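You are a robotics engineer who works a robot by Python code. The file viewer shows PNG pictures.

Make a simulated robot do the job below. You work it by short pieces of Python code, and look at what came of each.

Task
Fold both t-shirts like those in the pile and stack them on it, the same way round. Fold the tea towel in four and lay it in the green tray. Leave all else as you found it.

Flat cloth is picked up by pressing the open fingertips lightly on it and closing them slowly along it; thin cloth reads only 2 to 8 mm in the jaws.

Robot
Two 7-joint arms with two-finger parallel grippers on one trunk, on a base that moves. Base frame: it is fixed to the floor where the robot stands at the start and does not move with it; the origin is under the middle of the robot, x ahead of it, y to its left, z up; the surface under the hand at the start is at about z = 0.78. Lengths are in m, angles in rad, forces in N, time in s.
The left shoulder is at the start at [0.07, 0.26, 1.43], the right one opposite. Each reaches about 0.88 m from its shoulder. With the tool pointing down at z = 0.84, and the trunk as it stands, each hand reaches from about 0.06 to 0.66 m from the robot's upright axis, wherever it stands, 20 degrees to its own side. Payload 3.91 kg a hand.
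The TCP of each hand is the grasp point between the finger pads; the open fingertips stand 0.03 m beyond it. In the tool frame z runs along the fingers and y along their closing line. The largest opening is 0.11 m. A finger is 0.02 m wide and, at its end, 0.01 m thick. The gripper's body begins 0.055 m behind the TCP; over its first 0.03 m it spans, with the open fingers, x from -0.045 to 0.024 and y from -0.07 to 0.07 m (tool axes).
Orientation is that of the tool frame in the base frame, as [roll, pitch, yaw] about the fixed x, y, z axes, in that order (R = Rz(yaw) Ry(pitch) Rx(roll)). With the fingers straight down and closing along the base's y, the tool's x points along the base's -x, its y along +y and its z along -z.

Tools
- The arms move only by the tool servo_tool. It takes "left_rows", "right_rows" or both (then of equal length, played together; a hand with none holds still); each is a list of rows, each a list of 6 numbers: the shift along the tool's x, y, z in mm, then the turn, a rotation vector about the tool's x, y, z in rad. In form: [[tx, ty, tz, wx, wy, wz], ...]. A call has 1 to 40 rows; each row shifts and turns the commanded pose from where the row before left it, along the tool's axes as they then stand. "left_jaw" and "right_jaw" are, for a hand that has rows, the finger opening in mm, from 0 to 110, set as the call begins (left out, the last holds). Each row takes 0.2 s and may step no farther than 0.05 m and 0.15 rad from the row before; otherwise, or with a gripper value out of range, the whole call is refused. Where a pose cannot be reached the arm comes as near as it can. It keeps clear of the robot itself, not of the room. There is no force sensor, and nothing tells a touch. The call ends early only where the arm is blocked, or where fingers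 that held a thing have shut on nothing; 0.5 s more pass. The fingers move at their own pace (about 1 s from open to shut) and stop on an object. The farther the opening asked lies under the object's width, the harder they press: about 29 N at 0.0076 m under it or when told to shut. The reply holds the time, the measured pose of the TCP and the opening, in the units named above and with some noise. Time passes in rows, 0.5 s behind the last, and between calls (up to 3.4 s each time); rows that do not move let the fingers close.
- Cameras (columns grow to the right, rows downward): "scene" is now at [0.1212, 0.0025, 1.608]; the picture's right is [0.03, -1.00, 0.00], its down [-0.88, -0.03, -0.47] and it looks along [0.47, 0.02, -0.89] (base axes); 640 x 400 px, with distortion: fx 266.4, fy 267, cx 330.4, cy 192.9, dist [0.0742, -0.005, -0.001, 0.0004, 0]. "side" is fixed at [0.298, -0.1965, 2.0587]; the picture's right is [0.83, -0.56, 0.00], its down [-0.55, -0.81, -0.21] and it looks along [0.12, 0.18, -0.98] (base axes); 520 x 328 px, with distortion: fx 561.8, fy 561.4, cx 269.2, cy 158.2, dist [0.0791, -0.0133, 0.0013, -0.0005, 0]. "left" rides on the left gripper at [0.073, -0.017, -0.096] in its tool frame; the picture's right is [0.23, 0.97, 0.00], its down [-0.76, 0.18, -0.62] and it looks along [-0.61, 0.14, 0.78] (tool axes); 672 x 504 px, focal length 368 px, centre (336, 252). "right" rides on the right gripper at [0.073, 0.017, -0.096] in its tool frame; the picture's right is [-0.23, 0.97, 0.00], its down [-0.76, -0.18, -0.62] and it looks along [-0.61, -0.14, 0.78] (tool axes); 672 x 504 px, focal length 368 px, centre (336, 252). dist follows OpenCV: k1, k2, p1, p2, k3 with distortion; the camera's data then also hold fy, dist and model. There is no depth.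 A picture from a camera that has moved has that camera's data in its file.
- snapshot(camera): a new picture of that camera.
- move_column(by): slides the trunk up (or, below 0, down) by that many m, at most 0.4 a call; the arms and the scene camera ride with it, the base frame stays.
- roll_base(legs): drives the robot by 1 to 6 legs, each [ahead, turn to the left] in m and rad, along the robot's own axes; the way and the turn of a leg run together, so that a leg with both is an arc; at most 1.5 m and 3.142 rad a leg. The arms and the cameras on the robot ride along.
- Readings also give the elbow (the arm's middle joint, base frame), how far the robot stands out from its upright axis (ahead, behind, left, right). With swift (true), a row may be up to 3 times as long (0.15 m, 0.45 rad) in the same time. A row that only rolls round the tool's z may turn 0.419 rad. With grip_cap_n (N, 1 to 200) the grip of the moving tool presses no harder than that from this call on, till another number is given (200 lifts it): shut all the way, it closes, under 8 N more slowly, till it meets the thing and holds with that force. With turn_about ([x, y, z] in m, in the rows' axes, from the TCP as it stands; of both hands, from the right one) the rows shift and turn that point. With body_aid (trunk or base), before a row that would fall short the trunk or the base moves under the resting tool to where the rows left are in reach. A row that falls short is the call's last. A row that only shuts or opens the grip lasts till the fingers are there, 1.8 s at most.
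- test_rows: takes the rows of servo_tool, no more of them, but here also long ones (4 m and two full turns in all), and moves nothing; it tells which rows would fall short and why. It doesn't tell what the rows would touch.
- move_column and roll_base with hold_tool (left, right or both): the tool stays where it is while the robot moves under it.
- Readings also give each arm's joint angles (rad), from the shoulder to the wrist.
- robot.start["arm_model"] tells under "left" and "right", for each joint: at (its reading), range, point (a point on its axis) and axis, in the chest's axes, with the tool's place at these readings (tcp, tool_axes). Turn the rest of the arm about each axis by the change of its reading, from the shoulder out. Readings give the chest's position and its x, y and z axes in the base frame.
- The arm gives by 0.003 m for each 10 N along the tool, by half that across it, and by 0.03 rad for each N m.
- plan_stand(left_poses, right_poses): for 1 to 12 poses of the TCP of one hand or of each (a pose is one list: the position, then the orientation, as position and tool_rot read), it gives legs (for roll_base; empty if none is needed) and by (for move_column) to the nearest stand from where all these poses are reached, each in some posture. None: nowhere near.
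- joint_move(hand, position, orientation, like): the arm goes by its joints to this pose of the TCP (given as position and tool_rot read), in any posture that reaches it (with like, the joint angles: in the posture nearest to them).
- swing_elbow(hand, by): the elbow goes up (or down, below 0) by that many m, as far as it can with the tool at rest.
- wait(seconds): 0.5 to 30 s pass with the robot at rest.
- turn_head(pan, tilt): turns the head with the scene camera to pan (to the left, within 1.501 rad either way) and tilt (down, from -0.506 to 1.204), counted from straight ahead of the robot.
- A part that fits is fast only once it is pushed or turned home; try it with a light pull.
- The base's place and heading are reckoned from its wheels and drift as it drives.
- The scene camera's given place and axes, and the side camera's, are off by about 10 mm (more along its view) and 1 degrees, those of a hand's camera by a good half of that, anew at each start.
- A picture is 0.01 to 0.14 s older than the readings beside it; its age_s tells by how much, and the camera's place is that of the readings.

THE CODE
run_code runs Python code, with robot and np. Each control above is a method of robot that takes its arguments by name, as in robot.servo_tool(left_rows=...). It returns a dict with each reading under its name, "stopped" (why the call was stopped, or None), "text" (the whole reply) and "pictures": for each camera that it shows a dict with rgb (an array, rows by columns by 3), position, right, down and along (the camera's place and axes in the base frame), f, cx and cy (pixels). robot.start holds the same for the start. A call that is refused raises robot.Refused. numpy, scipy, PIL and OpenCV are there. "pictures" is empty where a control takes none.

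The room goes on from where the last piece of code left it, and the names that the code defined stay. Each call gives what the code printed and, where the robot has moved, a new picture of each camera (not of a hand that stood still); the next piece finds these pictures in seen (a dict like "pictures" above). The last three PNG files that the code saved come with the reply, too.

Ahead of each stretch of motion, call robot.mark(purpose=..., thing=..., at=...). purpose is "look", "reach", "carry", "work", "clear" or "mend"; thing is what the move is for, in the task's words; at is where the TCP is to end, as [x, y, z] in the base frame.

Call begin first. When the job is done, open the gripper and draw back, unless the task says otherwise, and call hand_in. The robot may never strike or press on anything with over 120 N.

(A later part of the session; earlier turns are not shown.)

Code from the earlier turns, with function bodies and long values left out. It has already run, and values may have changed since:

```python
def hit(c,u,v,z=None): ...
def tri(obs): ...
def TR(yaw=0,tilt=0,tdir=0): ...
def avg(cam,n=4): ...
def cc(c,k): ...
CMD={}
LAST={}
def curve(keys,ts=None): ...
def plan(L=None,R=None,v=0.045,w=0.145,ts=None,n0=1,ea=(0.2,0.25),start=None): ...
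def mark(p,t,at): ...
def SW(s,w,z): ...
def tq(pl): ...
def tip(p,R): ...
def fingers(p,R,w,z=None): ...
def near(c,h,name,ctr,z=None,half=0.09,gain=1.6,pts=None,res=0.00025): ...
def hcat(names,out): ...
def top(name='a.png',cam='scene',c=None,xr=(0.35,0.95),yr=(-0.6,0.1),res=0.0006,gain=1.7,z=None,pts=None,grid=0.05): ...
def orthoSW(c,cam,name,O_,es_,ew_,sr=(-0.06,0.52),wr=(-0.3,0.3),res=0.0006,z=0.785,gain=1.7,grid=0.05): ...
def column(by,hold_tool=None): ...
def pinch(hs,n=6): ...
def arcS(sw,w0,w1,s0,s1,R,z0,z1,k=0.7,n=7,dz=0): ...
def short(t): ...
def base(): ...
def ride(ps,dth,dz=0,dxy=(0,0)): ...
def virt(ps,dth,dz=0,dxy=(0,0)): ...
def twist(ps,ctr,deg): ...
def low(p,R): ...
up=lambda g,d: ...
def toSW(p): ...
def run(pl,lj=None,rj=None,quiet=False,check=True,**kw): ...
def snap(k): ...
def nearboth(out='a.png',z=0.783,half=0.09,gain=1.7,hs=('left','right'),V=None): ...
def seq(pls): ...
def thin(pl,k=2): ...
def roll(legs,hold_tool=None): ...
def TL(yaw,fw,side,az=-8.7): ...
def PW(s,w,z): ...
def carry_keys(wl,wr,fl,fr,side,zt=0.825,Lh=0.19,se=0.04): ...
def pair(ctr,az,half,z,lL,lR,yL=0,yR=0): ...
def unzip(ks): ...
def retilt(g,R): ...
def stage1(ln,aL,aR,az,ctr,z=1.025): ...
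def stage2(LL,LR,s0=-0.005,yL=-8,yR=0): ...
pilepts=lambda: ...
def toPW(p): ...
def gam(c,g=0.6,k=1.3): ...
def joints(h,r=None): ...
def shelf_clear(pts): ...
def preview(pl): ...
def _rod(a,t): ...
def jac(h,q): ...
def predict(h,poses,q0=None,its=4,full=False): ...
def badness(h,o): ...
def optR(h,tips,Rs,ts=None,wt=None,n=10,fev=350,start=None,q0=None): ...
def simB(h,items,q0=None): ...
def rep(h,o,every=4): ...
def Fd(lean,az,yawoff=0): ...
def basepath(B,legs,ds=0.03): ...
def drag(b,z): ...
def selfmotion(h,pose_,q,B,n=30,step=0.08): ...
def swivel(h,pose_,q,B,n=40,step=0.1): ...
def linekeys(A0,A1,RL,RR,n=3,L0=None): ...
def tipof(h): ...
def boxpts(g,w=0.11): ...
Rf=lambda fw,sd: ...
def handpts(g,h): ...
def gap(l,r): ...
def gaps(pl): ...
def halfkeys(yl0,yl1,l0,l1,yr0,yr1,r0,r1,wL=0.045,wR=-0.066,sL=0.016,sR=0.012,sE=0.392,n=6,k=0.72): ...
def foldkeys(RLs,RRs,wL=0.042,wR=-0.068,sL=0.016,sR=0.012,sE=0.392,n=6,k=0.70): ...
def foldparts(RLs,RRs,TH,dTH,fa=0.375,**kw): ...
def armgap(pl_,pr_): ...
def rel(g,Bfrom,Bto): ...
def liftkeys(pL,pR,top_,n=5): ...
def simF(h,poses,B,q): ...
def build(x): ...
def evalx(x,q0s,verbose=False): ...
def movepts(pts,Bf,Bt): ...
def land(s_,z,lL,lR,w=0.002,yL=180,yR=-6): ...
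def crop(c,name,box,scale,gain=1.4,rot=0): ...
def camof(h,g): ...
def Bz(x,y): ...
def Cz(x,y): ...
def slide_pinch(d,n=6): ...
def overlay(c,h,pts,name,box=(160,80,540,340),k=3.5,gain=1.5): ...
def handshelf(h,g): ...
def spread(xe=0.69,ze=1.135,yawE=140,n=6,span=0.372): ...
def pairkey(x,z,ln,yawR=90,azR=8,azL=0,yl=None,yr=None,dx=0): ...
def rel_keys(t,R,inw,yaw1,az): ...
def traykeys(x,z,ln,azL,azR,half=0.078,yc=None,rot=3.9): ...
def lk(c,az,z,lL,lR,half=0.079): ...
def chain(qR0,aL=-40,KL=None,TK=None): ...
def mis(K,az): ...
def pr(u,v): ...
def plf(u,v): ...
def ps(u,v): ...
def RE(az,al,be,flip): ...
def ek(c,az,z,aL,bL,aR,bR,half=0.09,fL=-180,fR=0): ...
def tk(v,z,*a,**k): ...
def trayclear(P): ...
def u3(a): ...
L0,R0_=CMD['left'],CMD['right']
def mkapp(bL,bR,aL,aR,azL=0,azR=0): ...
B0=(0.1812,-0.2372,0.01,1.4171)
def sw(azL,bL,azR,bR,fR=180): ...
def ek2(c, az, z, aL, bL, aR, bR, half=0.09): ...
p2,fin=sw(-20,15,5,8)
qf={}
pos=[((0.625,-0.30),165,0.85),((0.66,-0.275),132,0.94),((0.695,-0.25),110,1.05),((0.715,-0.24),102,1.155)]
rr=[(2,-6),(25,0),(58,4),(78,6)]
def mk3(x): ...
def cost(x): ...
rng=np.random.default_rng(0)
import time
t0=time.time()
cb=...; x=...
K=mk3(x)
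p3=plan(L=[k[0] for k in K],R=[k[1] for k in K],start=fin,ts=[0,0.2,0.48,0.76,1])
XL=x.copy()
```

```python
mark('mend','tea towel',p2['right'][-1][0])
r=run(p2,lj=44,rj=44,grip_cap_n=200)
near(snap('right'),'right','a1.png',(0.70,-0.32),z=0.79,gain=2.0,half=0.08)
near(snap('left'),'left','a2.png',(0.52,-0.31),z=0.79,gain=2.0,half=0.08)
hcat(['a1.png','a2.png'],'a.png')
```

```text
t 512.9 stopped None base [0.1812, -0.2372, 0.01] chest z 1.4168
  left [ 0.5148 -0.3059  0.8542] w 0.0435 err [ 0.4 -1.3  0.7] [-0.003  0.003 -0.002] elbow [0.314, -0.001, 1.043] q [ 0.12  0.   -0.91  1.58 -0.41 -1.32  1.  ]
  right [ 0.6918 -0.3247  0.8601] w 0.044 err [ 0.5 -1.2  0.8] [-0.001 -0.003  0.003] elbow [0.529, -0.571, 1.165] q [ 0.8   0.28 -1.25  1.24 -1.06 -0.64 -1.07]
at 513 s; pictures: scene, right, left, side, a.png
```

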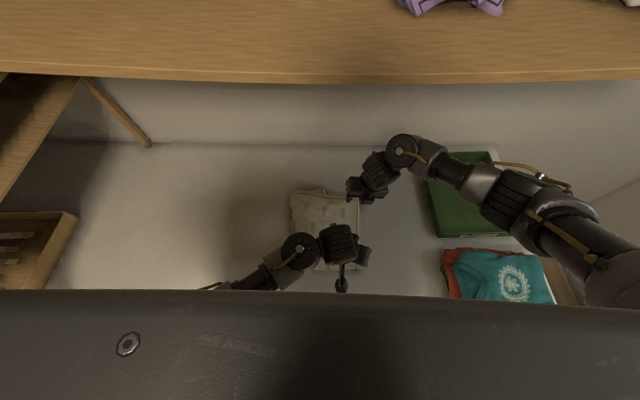

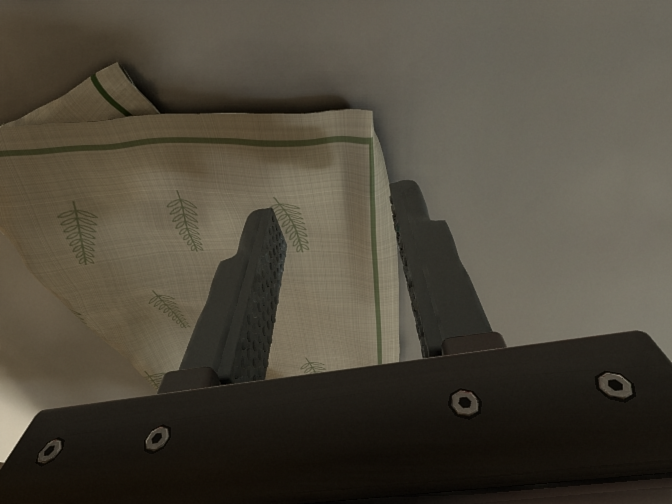

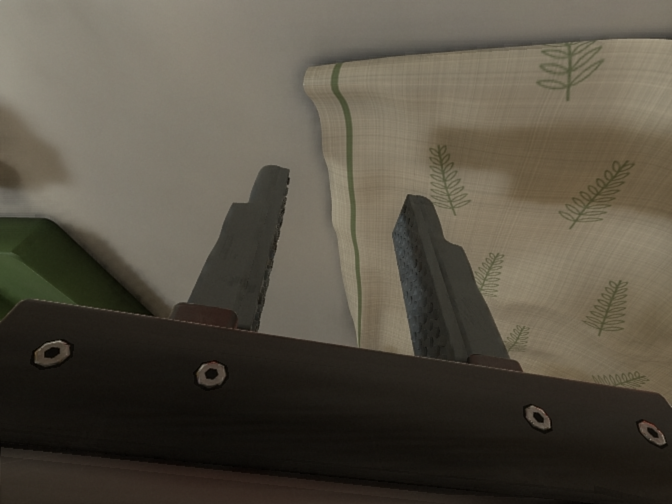

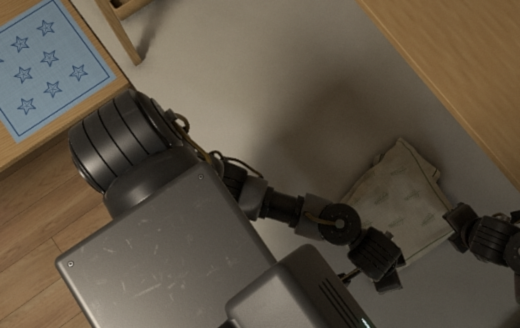

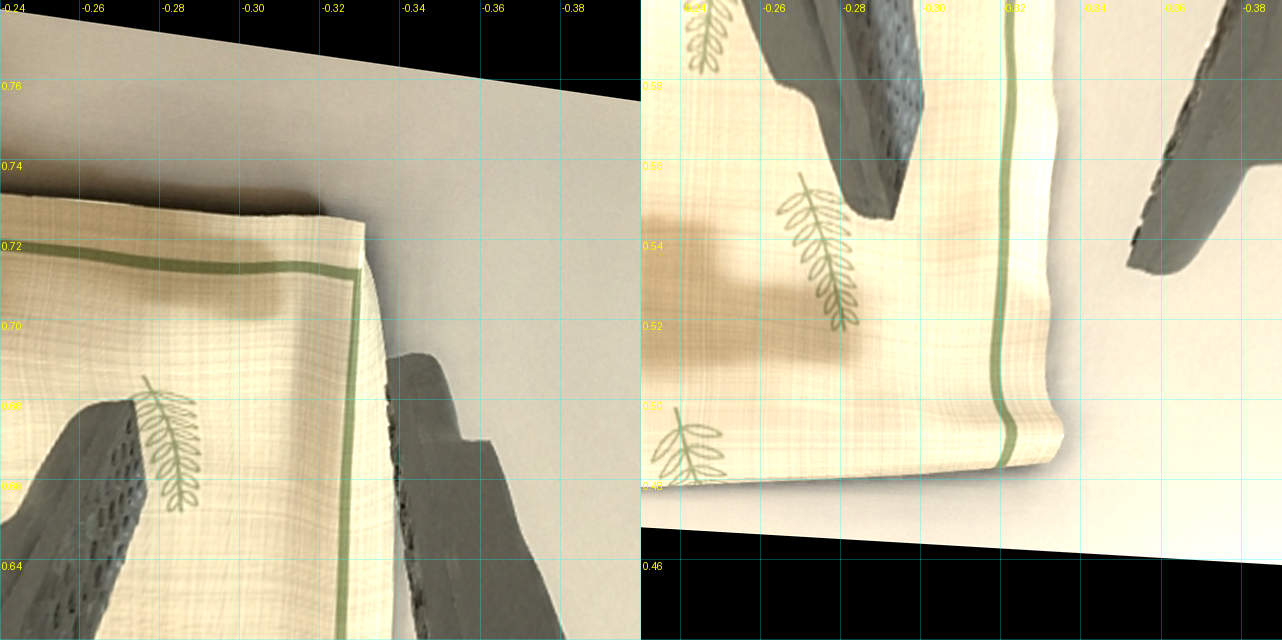

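```python
gL=low((0.512,-0.315,0.7812),RE(-20,-2,15,0)); gR=low((0.689,-0.318,0.7812),RE(5,-2,8,180))
pl=plan(L=[(gL[0]+[0,0,0.018],gL[1]),gL],R=[(gR[0]+[0,0,0.018],gR[1]),gR],ts=[0,0.55,1],n0=6)
print(gaps(pl)); preview(pl)
mark('mend','tea towel',gR[0])
r=run(pl,lj=50,rj=54)
cr=snap('right'); cl=snap('left')
crop(cr,'a1.png',(180,60,520,380),1.9,gain=2.0); crop(cl,'a2.png',(180,60,520,380),1.9,gain=2.0); hcat(['a1.png','a2.png'],'a.png')
```

```text
[0.07 0.07 0.07 0.07 0.07 0.07]
  left q [ 0.29 -0.03 -1.28  1.36 -0.19 -1.34  1.11] elbow [ 0.37 -0.02  1.06] clear shelf/rack/table [0.243 0.324 0.161] q6 min -1.39
  right q [ 0.8   0.15 -1.35  0.99 -0.96 -0.68 -1.16] elbow [ 0.53 -0.52  1.16] clear shelf/rack/table [0.112 0.695 0.165] q6 min -0.71
t 514.5 stopped None base [0.1812, -0.2372, 0.01] chest z 1.4168
  left [ 0.5137 -0.3179  0.8135] w 0.0505 err [ 0.3 -1.2  0.8] [ 0.002 -0.001 -0.003] elbow [0.369, -0.019, 1.059] q [ 0.3  -0.04 -1.28  1.36 -0.18 -1.34  1.1 ]
  right [ 0.6955 -0.3199  0.8134] w 0.0541 err [ 0.7 -1.3  1.1] [ 0.002 -0.003 -0.005] elbow [0.531, -0.524, 1.158] q [ 0.8   0.16 -1.35  1.   -0.96 -0.68 -1.15]
at 515 s; pictures: scene, right, left, side, a.png
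```

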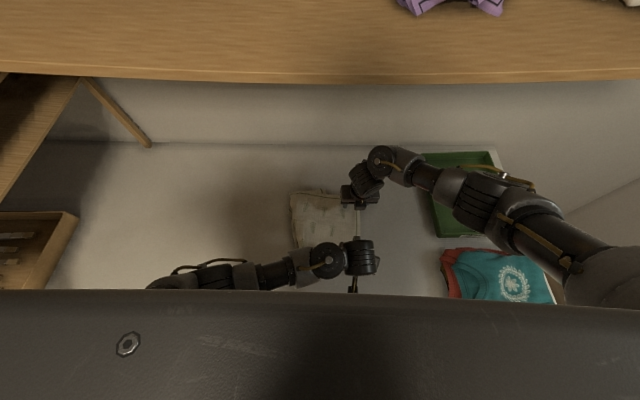

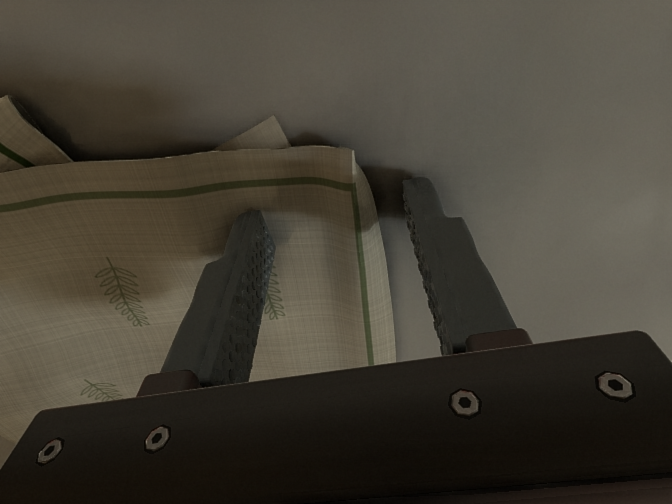

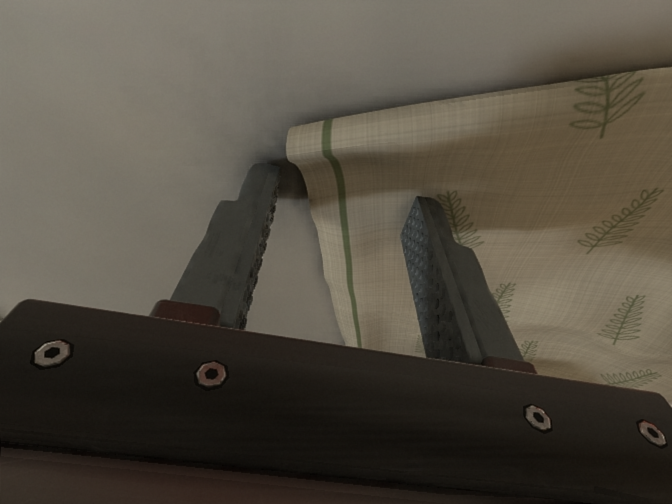

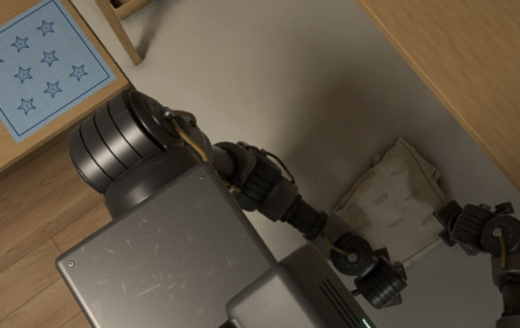

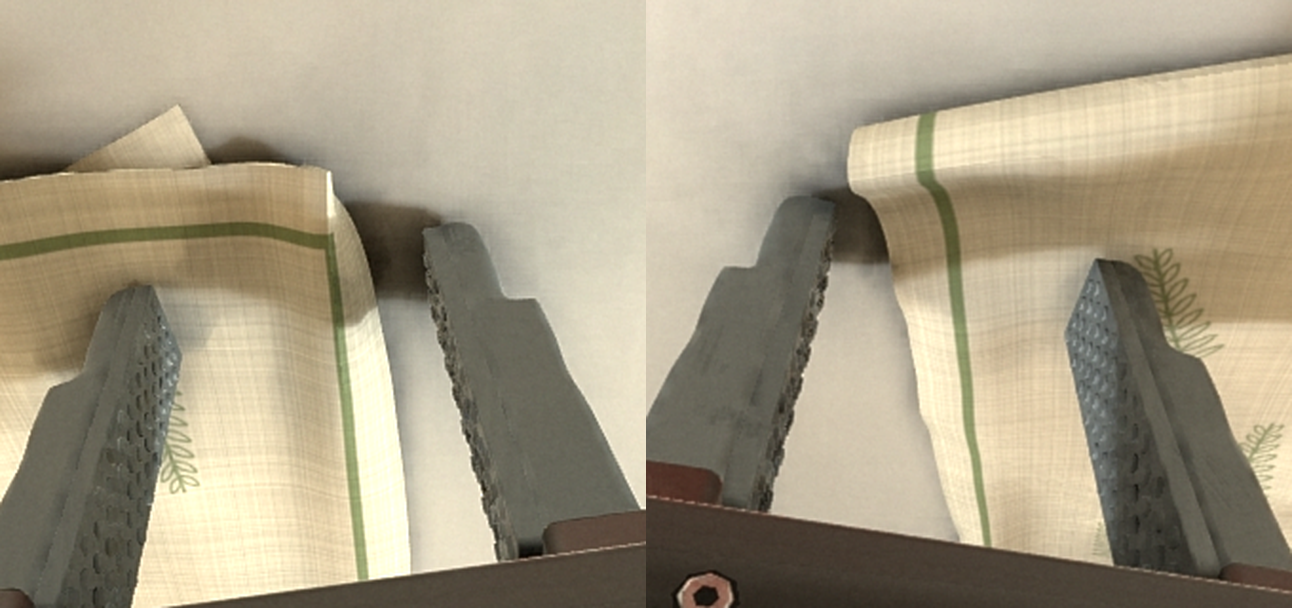

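```python
r=slide_pinch({'left':[0.0027,0.0075,-0.0005],'right':[-0.0007,0.008,-0.0007]},n=9)
cr=snap('right'); cl=snap('left')
crop(cr,'a1.png',(180,60,520,380),1.9,gain=2.0); crop(cl,'a2.png',(180,60,520,380),1.9,gain=2.0); hcat(['a1.png','a2.png'],'a.png')
```

```text
slow [0.019, 0.0214]
t 517.7 stopped None base [0.1812, -0.2372, 0.009] chest z 1.4169
  left [ 0.5165 -0.3104  0.8135] w 0.0024 err [ 0.4 -1.2  1.3] [-0.    -0.002 -0.001] elbow [0.369, -0.012, 1.058] q [ 0.29 -0.02 -1.26  1.37 -0.19 -1.34  1.09]
  right [ 0.6941 -0.3109  0.8147] w 0.0039 err [-0.  -0.3  3.1] [-0.002 -0.002 -0.004] elbow [0.532, -0.515, 1.158] q [ 0.8   0.13 -1.35  0.98 -0.96 -0.69 -1.14]
at 518 s; pictures: scene, right, left, side, a.png
```

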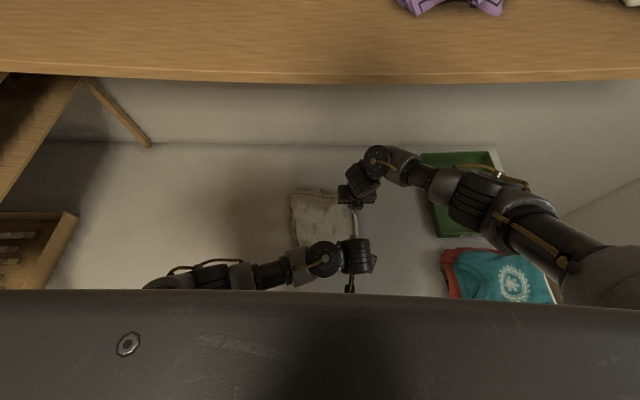

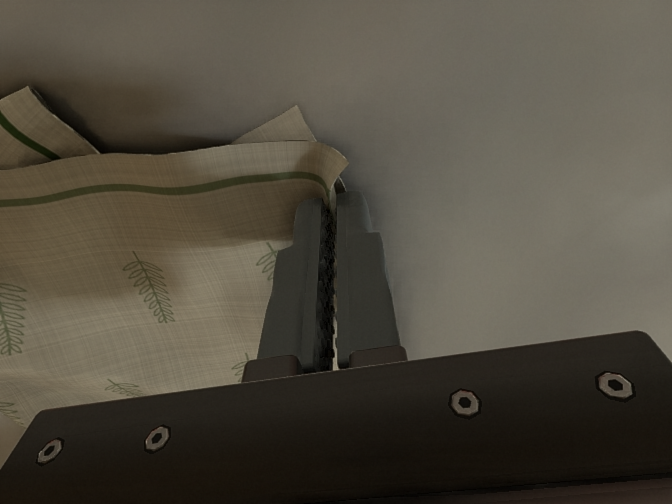

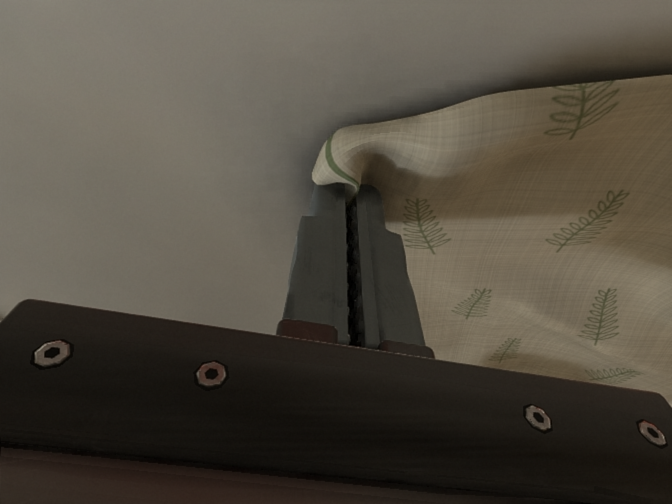

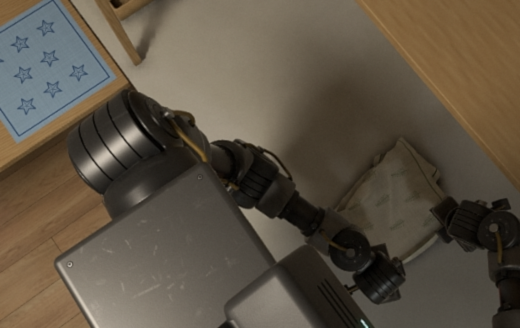

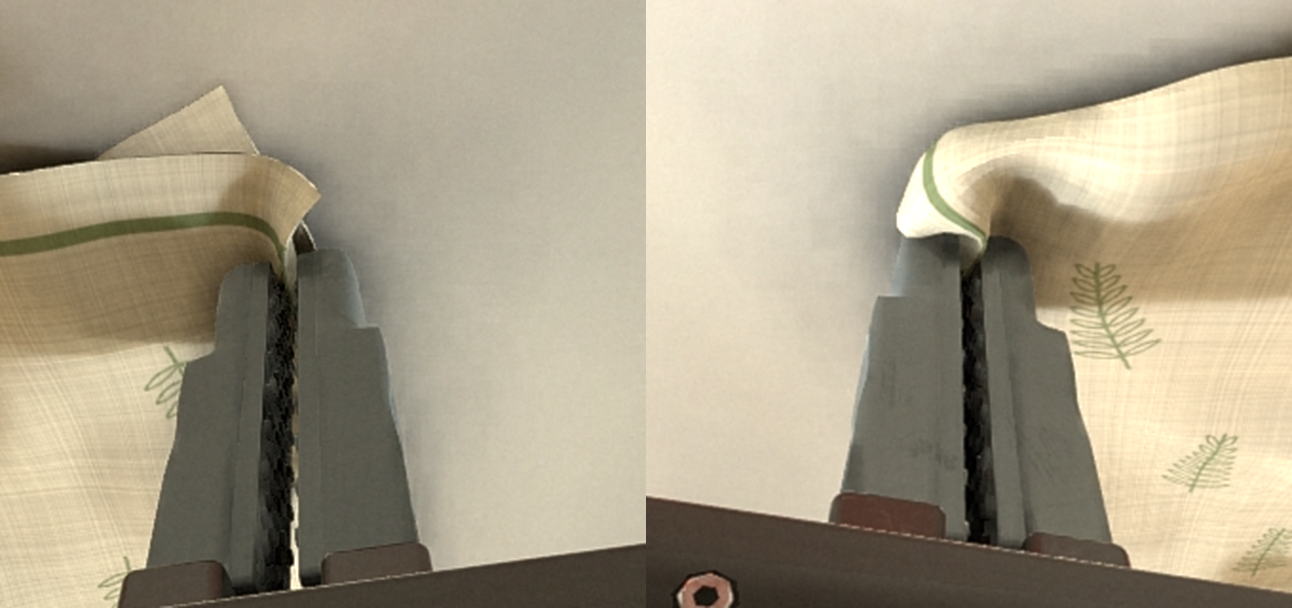

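```python
print(tipof('left'),tipof('right'),np.linalg.norm(tipof('left')-tipof('right')))
HF=0.087
K=[ek2(*pos[i],XL[2*i],XL[2*i+1],*rr[i],half=HF) for i in range(4)]
p3=plan(L=[k[0] for k in K],R=[k[1] for k in K],ts=[0,0.2,0.48,0.76,1])
print([round(float(np.linalg.norm(a[0]+0.03*a[1][:,2]-b[0]-0.03*b[1][:,2])),3) for a,b in zip(p3['left'],p3['right'])])
preview(p3)
```

```text
[ 0.5237 -0.3109  0.7833] [ 0.6982 -0.3092  0.7819] 0.17443729068959296
[0.175, 0.175, 0.176, 0.176, 0.176, 0.174, 0.173, 0.172, 0.172, 0.173, 0.174, 0.174, 0.174, 0.173, 0.173, 0.174, 0.174, 0.175, 0.175, 0.175, 0.175, 0.174, 0.174, 0.174]
  left q [ 0.49  0.57 -1.3   2.31  0.82 -0.9  -1.18] elbow [0.41 0.2  1.12] clear shelf/rack/table [0.092 0.128 0.162] q6 min -1.33
  right q [ 0.21  0.31 -0.83  2.22  0.6  -0.87 -1.54] elbow [ 0.35 -0.59  1.06] clear shelf/rack/table [0.065 0.687 0.167] q6 min -1.04
at 518 s; pictures: none, as the robot has not moved
```

```python
mark('mend','tea towel',p3['right'][-1][0])
r=run(p3)
```

```text
t 523.0 stopped None base [0.1812, -0.2372, 0.01] chest z 1.4174
  left [ 0.6713 -0.144   1.1626] w 0.0024 err [ 0.8 -1.6  0.6] [-0.001  0.005  0.001] elbow [0.421, 0.201, 1.129] q [ 0.52  0.56 -1.34  2.31  0.86 -0.91 -1.19]
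  right [ 0.7062 -0.3351  1.162 ] w 0.0024 err [ 1.  -0.9  0.8] [-0.002 -0.003 -0.001] elbow [0.3561, -0.596, 1.065] q [ 0.22  0.33 -0.86  2.22  0.64 -0.87 -1.54]
at 523 s; pictures: scene, right, left, side
```

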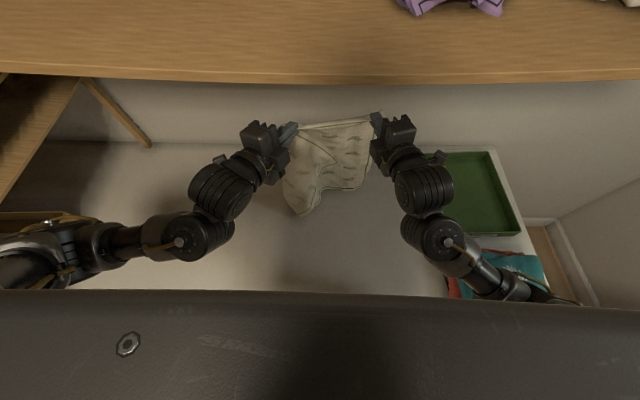

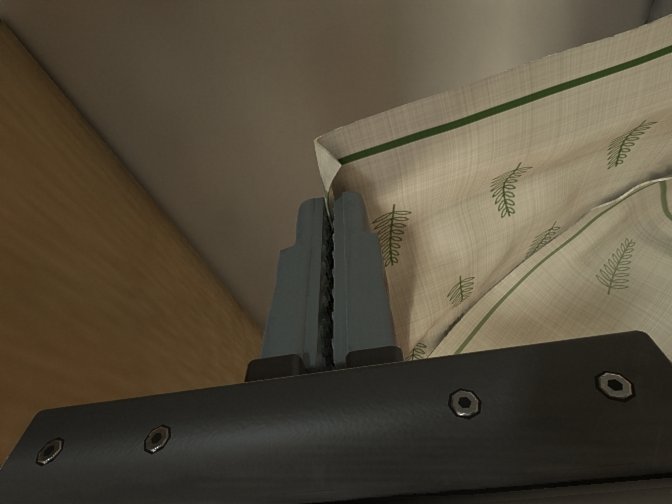

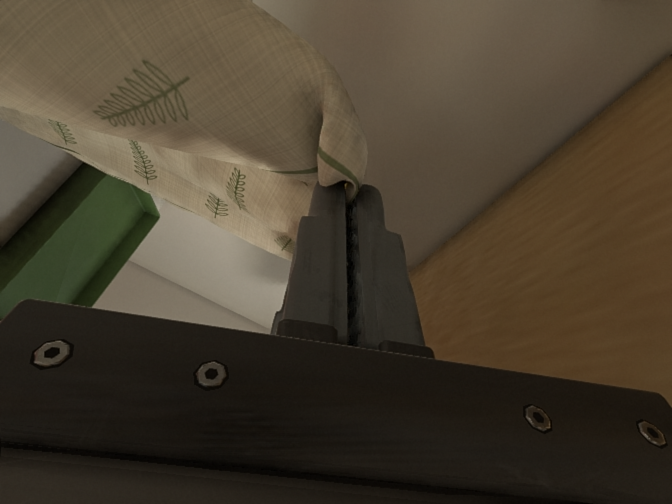

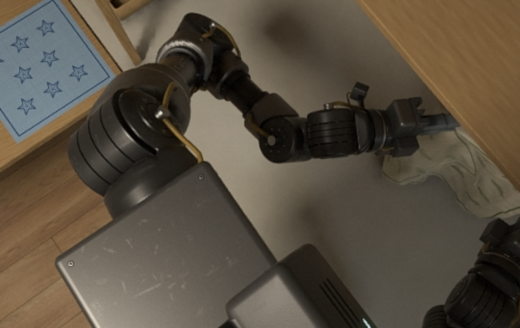

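```python
cs=avg('side',4); cn=avg('scene',4)
crop(cn,'a.png',(260,100,400,230),7,gain=2.0)
crop(cs,'b.png',(370,100,520,240),6.5,gain=2.2)
```

```text
at 526 s; pictures: a.png, b.png
```

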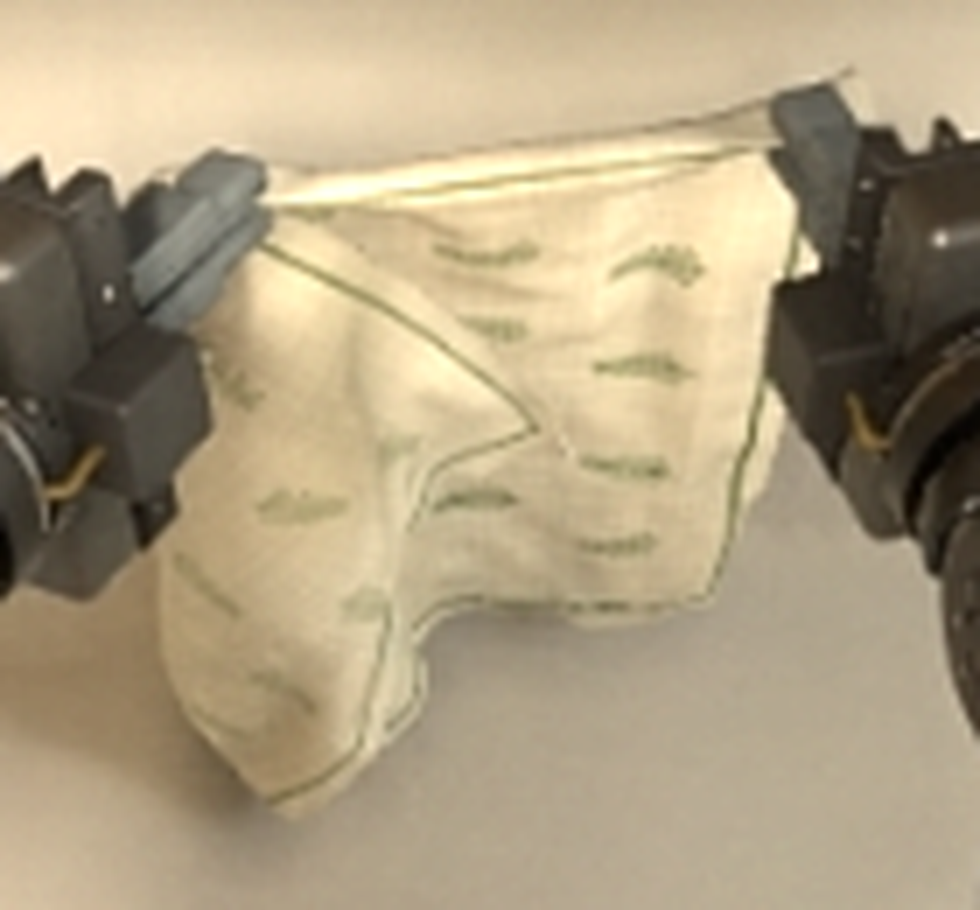

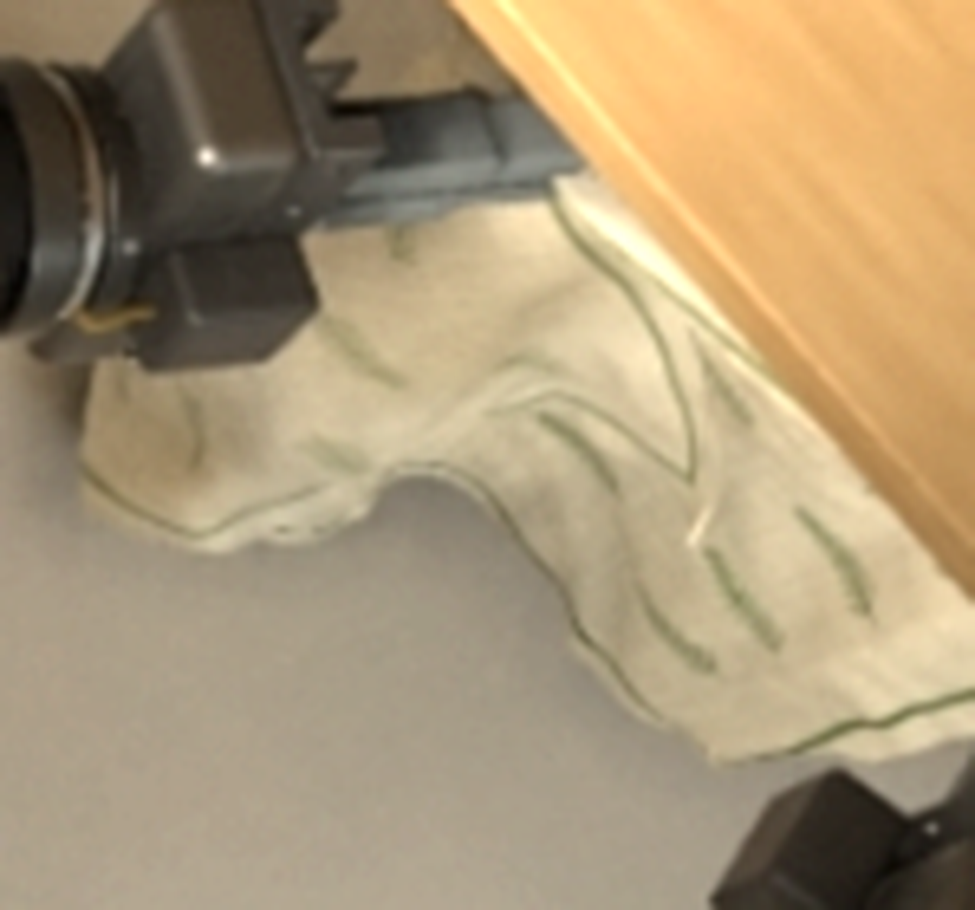

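```python
CS=cc(cs,'side'); CN=cc(cn,'scene')
sn=lambda u,v:(260+u/7,100+v/7); ss=lambda u,v:(370+u/6.5,100+v/6.5)
CR=cc(seen['right'],'right')
F={'C stripe':[(CN,*sn(535,430)),(CS,*ss(692,478))],
   'C tip':[(CN,*sn(570,455)),(CS,*ss(693,545))],
   'A':[(CN,*sn(712,603)),(CS,*ss(720,760))],
   'B1':[(CN,*sn(275,803)),(CS,*ss(83,468))],
   'B2':[(CN,*sn(362,748)),(CS,*ss(198,530))],
   'Mp':[(CN,*sn(430,620)),(CS,*ss(410,468))],
   'k':[(CN,*sn(400,720)),(CS,*ss(280,528))]}
for k,o in F.items():
    p,e=tri(o); print(k,np.round(p,3),np.round(np.array(e)*1000,1),' on table',np.round(hit(*o[0]),3),np.round(hit(*o[1]),3))
```

```text
C stripe [ 0.763 -0.25   0.943] [1.9 1.9]  on table [ 0.877 -0.255  0.782] [ 0.83  -0.256  0.782]
C tip [ 0.748 -0.266  0.947] [1.3 1.3]  on table [ 0.862 -0.274  0.782] [ 0.815 -0.275  0.782]
A [ 0.773 -0.342  0.786] [4. 4.]  on table [ 0.776 -0.347  0.782] [ 0.775 -0.339  0.782]
B1 [ 0.661 -0.135  0.77 ] [1.5 1.5]  on table [ 0.657 -0.138  0.782] [ 0.657 -0.134  0.782]
B2 [ 0.664 -0.178  0.829] [2.8 2.8]  on table [ 0.687 -0.177  0.782] [ 0.677 -0.174  0.782]
Mp [ 0.743 -0.203  0.808] [4.3 4.3]  on table [ 0.759 -0.206  0.782] [ 0.752 -0.198  0.782]
k [ 0.701 -0.192  0.785] [2.2 2.2]  on table [ 0.703 -0.194  0.782] [ 0.701 -0.19   0.782]
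at 526 s; pictures: none, as the robot has not moved
```

```python
B1=(0.061,-0.2384,0.01,1.4171)
st={h:rel(CMD[h],B0,B1) for h in CMD}
spec=[((0.55,-0.24),100,1.09,62,-35,64,6),((0.485,-0.24),98,0.98,44,-32,44,8),((0.425,-0.24),97,0.87,26,-26,24,10),((0.415,-0.24),97,0.83,20,-24,18,10)]
K=[ek2(*s,half=HF) for s in spec]
p4=plan(L=[k[0] for k in K],R=[k[1] for k in K],start=st)
print(len(p4['left']),gaps(p4).min())
for h in p4: rep(h,simF(h,p4[h],B1,LAST[h+'_joint angles']),3)
```

```text
11 0.138
   l 0 [ 0.51  0.56 -1.35  2.3   0.86 -0.91 -1.17] elb [0.3  0.2  1.13] wr [ 0.38 -0.06  1.2 ] clr [0.2  0.14 0.29] e 0.0
   l 3 [ 0.45  0.64 -1.47  2.28  0.75 -0.95 -0.87] elb [0.27 0.23 1.13] wr [ 0.34 -0.06  1.15] clr [0.25 0.12 0.28] e 0.001
   l 6 [ 0.47  0.67 -1.6   2.14  0.41 -0.98 -0.32] elb [0.27 0.24 1.13] wr [ 0.32 -0.06  1.09] clr [0.31 0.11 0.24] e 0.0
   l 9 [ 0.48  0.61 -1.58  1.92 -0.09 -0.92  0.22] elb [0.28 0.22 1.13] wr [ 0.32 -0.07  1.02] clr [0.31 0.13 0.19] e 0.0
   l 10 [ 0.48  0.6  -1.57  1.9  -0.13 -0.91  0.25] elb [0.28 0.22 1.13] wr [ 0.33 -0.07  1.02] clr [0.31 0.13 0.18] e 0.001
   r 0 [ 0.21  0.33 -0.86  2.23  0.65 -0.89 -1.55] elb [ 0.23 -0.6   1.06] wr [ 0.4  -0.39  1.2 ] clr [0.19 0.75 0.22] e 0.0
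   r 3 [ 0.03  0.2  -0.84  2.25  0.87 -1.09 -1.85] elb [ 0.17 -0.55  1.04] wr [ 0.36 -0.38  1.17] clr [0.24 0.72 0.2 ] e 0.0
   r 6 [-0.11  0.23 -0.75  2.13  0.53 -1.26 -1.5 ] elb [ 0.12 -0.56  1.04] wr [ 0.35 -0.38  1.11] clr [0.28 0.73 0.2 ] e 0.001
   r 9 [-0.25 -0.03 -0.34  1.9  -0.   -1.31 -1.41] elb [ 0.07 -0.47  1.04] wr [ 0.36 -0.37  1.04] clr [0.32 0.73 0.2 ] e 0.0
   r 10 [-0.25 -0.04 -0.32  1.87 -0.02 -1.31 -1.41] elb [ 0.07 -0.47  1.04] wr [ 0.36 -0.37  1.04] clr [0.32 0.72 0.19] e 0.0
at 526 s; pictures: none, as the robot has not moved
```

```python
mark('mend','tea towel',p4['right'][-1][0])
r=roll([[-0.12,0]])
top('a1.png','side',xr=(0.42,0.85),yr=(-0.42,-0.04),res=0.0006,gain=2.0,c=snap('side'))
top('a2.png','scene',xr=(0.42,0.85),yr=(-0.42,-0.04),res=0.0006,gain=2.0,c=snap('scene'))
hcat(['a1.png','a2.png'],'a.png')
```

```text
t 526.9 stopped None base [0.0615, -0.2398, 0.006] chest z 1.4174
  left [ 0.5542 -0.1439  1.1611] w 0.0024 err [0. 0. 0.] [0. 0. 0.] elbow [0.299, 0.201, 1.128] q [ 0.51  0.56 -1.34  2.31  0.86 -0.9  -1.19]
  right [ 0.5892 -0.3347  1.1602] w 0.0024 err [0. 0. 0.] [0. 0. 0.] elbow [0.236, -0.596, 1.065] q [ 0.22  0.33 -0.86  2.22  0.64 -0.87 -1.54]
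at 527 s; pictures: scene, right, left, side, a.png
```

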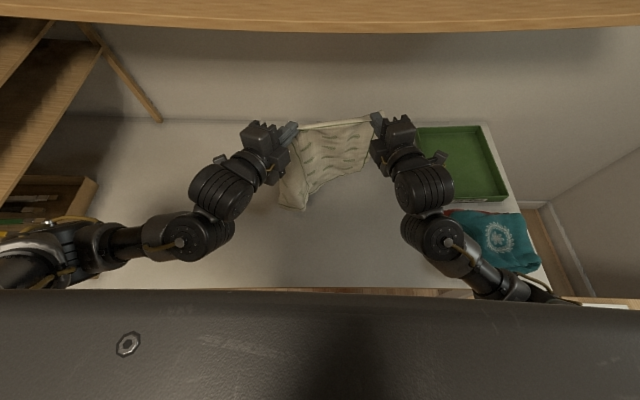

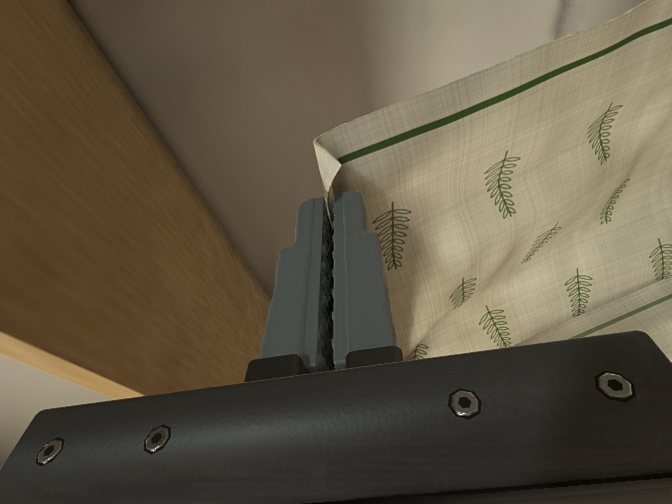

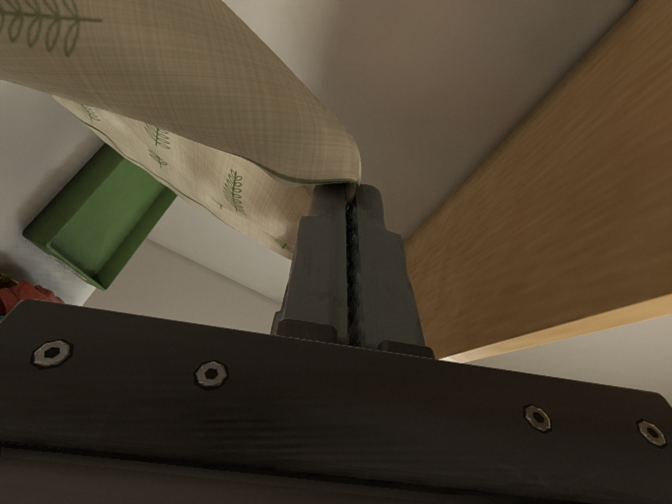

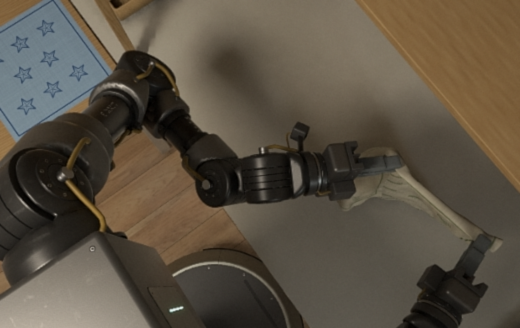

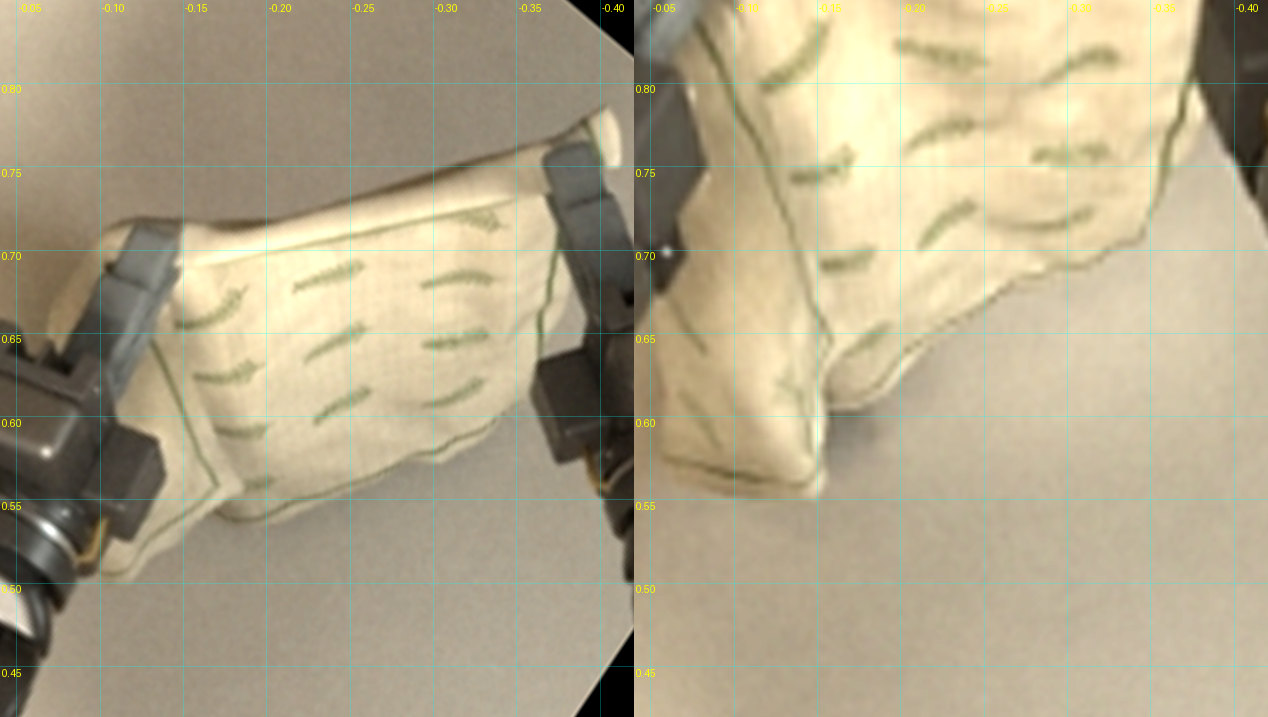

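```python
cs=avg('side',3); cn=avg('scene',3)
crop(cn,'a.png',(255,100,395,230),6,gain=2.0)
crop(cs,'b.png',(310,120,510,270),5,gain=2.2)
_=snap('left'); crop(_,'c.png',(0,0,420,330),2,gain=1.8)
```

```text
at 531 s; pictures: a.png, b.png, c.png
```

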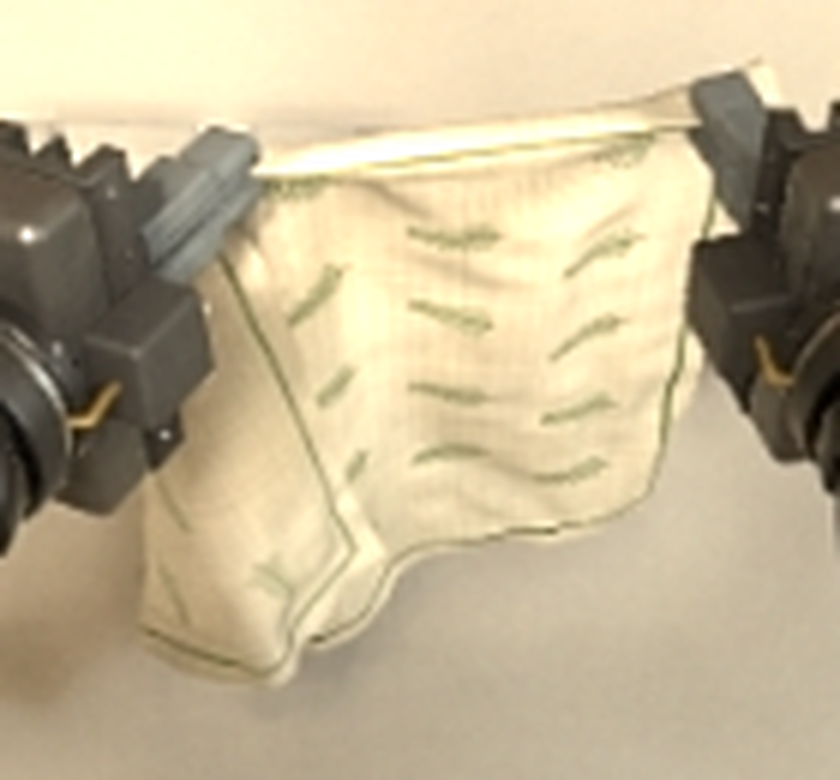

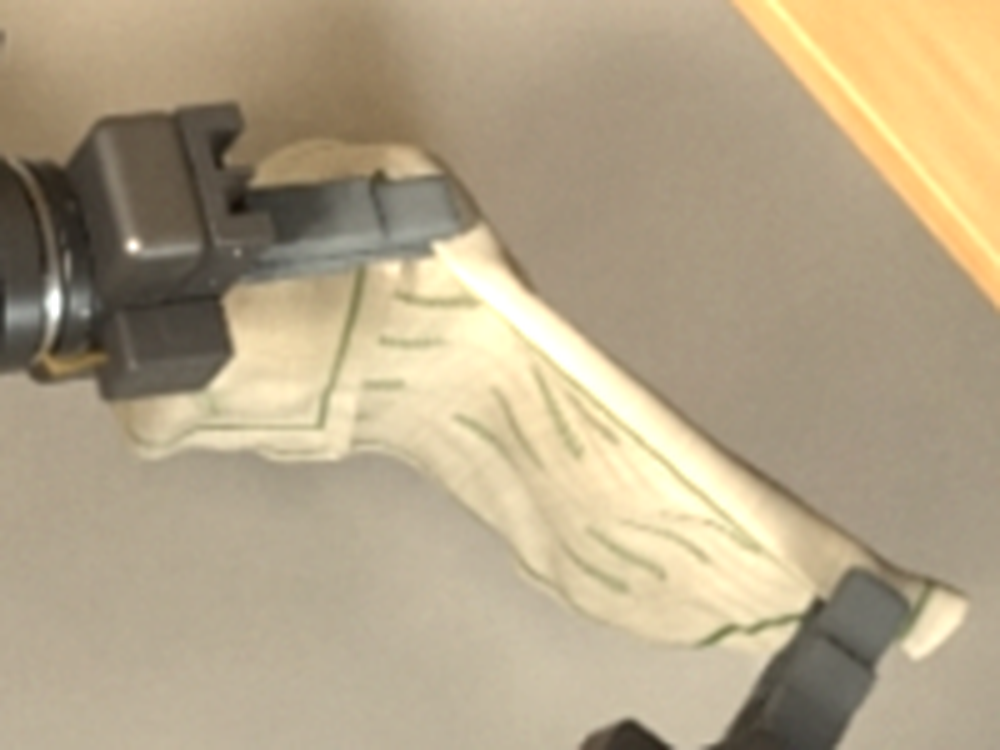

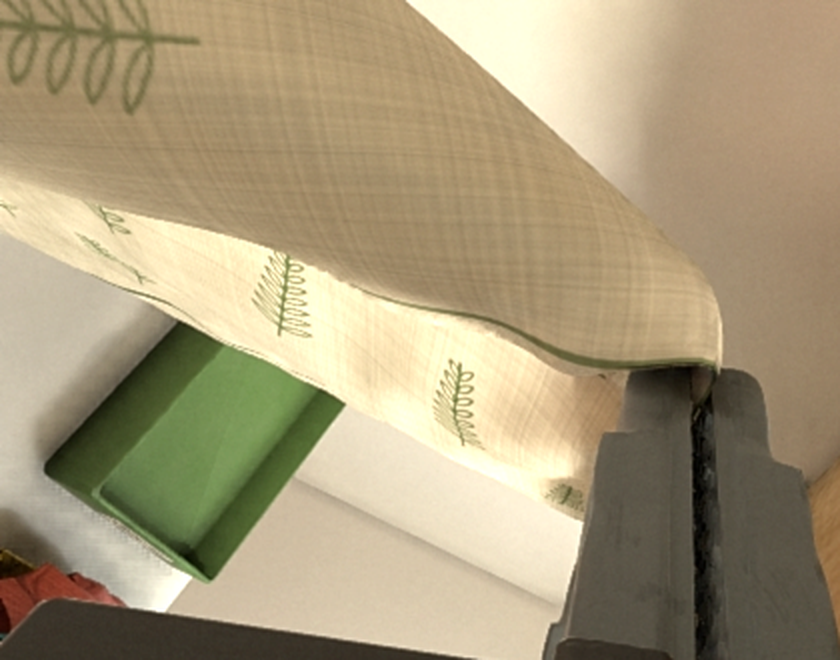

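```python
CS=cc(cs,'side'); CN=cc(cn,'scene')
sn=lambda u,v:(255+u/6,100+v/6); ss=lambda u,v:(310+u/5,120+v/5)
F={'C stripe':[(CN,*sn(352,548)),(CS,*ss(322,426))],
   'C tip':[(CN,*sn(388,552)),(CS,*ss(347,453))],
   'bend':[(CN,*sn(278,672)),(CS,*ss(150,445))],
   'A':[(CN,*sn(650,497)),(CS,*ss(700,645))],
   'D stripe':[(CN,*sn(752,72)),(CS,*ss(930,582))]}
for k,o in F.items():
    p,e=tri(o); print(k,np.round(p,3),np.round(np.array(e)*1000,1),' on table',np.round(hit(*o[0]),3),np.round(hit(*o[1]),3))
print(np.round(hit(CN,*sn(145,630)),3), tipof('left'),tipof('right'))
```

```text
C stripe [ 0.572 -0.186  0.88 ] [0.6 0.6]  on table [ 0.626 -0.179  0.782] [ 0.595 -0.185  0.782]
C tip [ 0.577 -0.202  0.868] [2.1 2.1]  on table [ 0.624 -0.2    0.782] [ 0.597 -0.201  0.782]
bend [ 0.513 -0.151  0.855] [0.9 0.9]  on table [ 0.546 -0.143  0.782] [ 0.526 -0.148  0.782]
A [ 0.679 -0.357  0.764] [1.7 1.7]  on table [ 0.669 -0.352  0.782] [ 0.674 -0.356  0.782]
D stripe [ 0.636 -0.339  1.149] [5. 5.]  on table [ 1.01  -0.428  0.782] [ 0.775 -0.391  0.782]
[ 0.568 -0.067  0.782] [ 0.5806 -0.1563  1.154 ] [ 0.6171 -0.3256  1.154 ]
at 531 s; pictures: none, as the robot has not moved
```

```python
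spec=[((0.635,-0.236),102,1.07,62,-35,64,6),((0.71,-0.225),101,0.965,50,-30,52,8),((0.765,-0.215),100,0.885,44,-24,46,10)]
K=[ek2(*s,half=0.086) for s in spec]
p4=plan(L=[k[0] for k in K],R=[k[1] for k in K],v=0.035)
print(len(p4['left']),gaps(p4).min()); preview(p4)
mark('mend','tea towel',p4['left'][-1][0])
r=run(p4)
top('a1.png','side',xr=(0.42,0.85),yr=(-0.42,0.02),res=0.0007,gain=2.0,c=snap('side'))
top('a2.png','scene',xr=(0.42,0.85),yr=(-0.42,0.02),res=0.0007,gain=2.0,c=snap('scene'))
hcat(['a1.png','a2.png'],'a.png')
```

```text
12 0.136
  left q [ 0.78  0.36 -1.36  1.16 -0.12 -0.51  0.  ] elbow [0.39 0.13 1.16] clear shelf/rack/table [0.173 0.121 0.195] q6 min -0.9
  right q [ 0.61  0.1  -0.72  0.96 -0.22 -0.56 -0.84] elbow [ 0.37 -0.51  1.12] clear shelf/rack/table [0.153 0.73  0.201] q6 min -0.98
t 534.2 stopped None base [0.0613, -0.2398, 0.006] chest z 1.418
  left [ 0.7259 -0.1223  0.9064] w 0.0024 err [-3.3 -0.7  1.7] [ 0.002 -0.001  0.004] elbow [0.389, 0.127, 1.161] q [ 0.77  0.35 -1.34  1.16 -0.12 -0.51 -0.02]
  right [ 0.7569 -0.3081  0.9075] w 0.0024 err [-3.   0.4  2. ] [-0.002 -0.007 -0.002] elbow [0.369, -0.511, 1.12] q [ 0.6   0.09 -0.71  0.96 -0.21 -0.56 -0.85]
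at 534 s; pictures: scene, right, left, side, a.png
```

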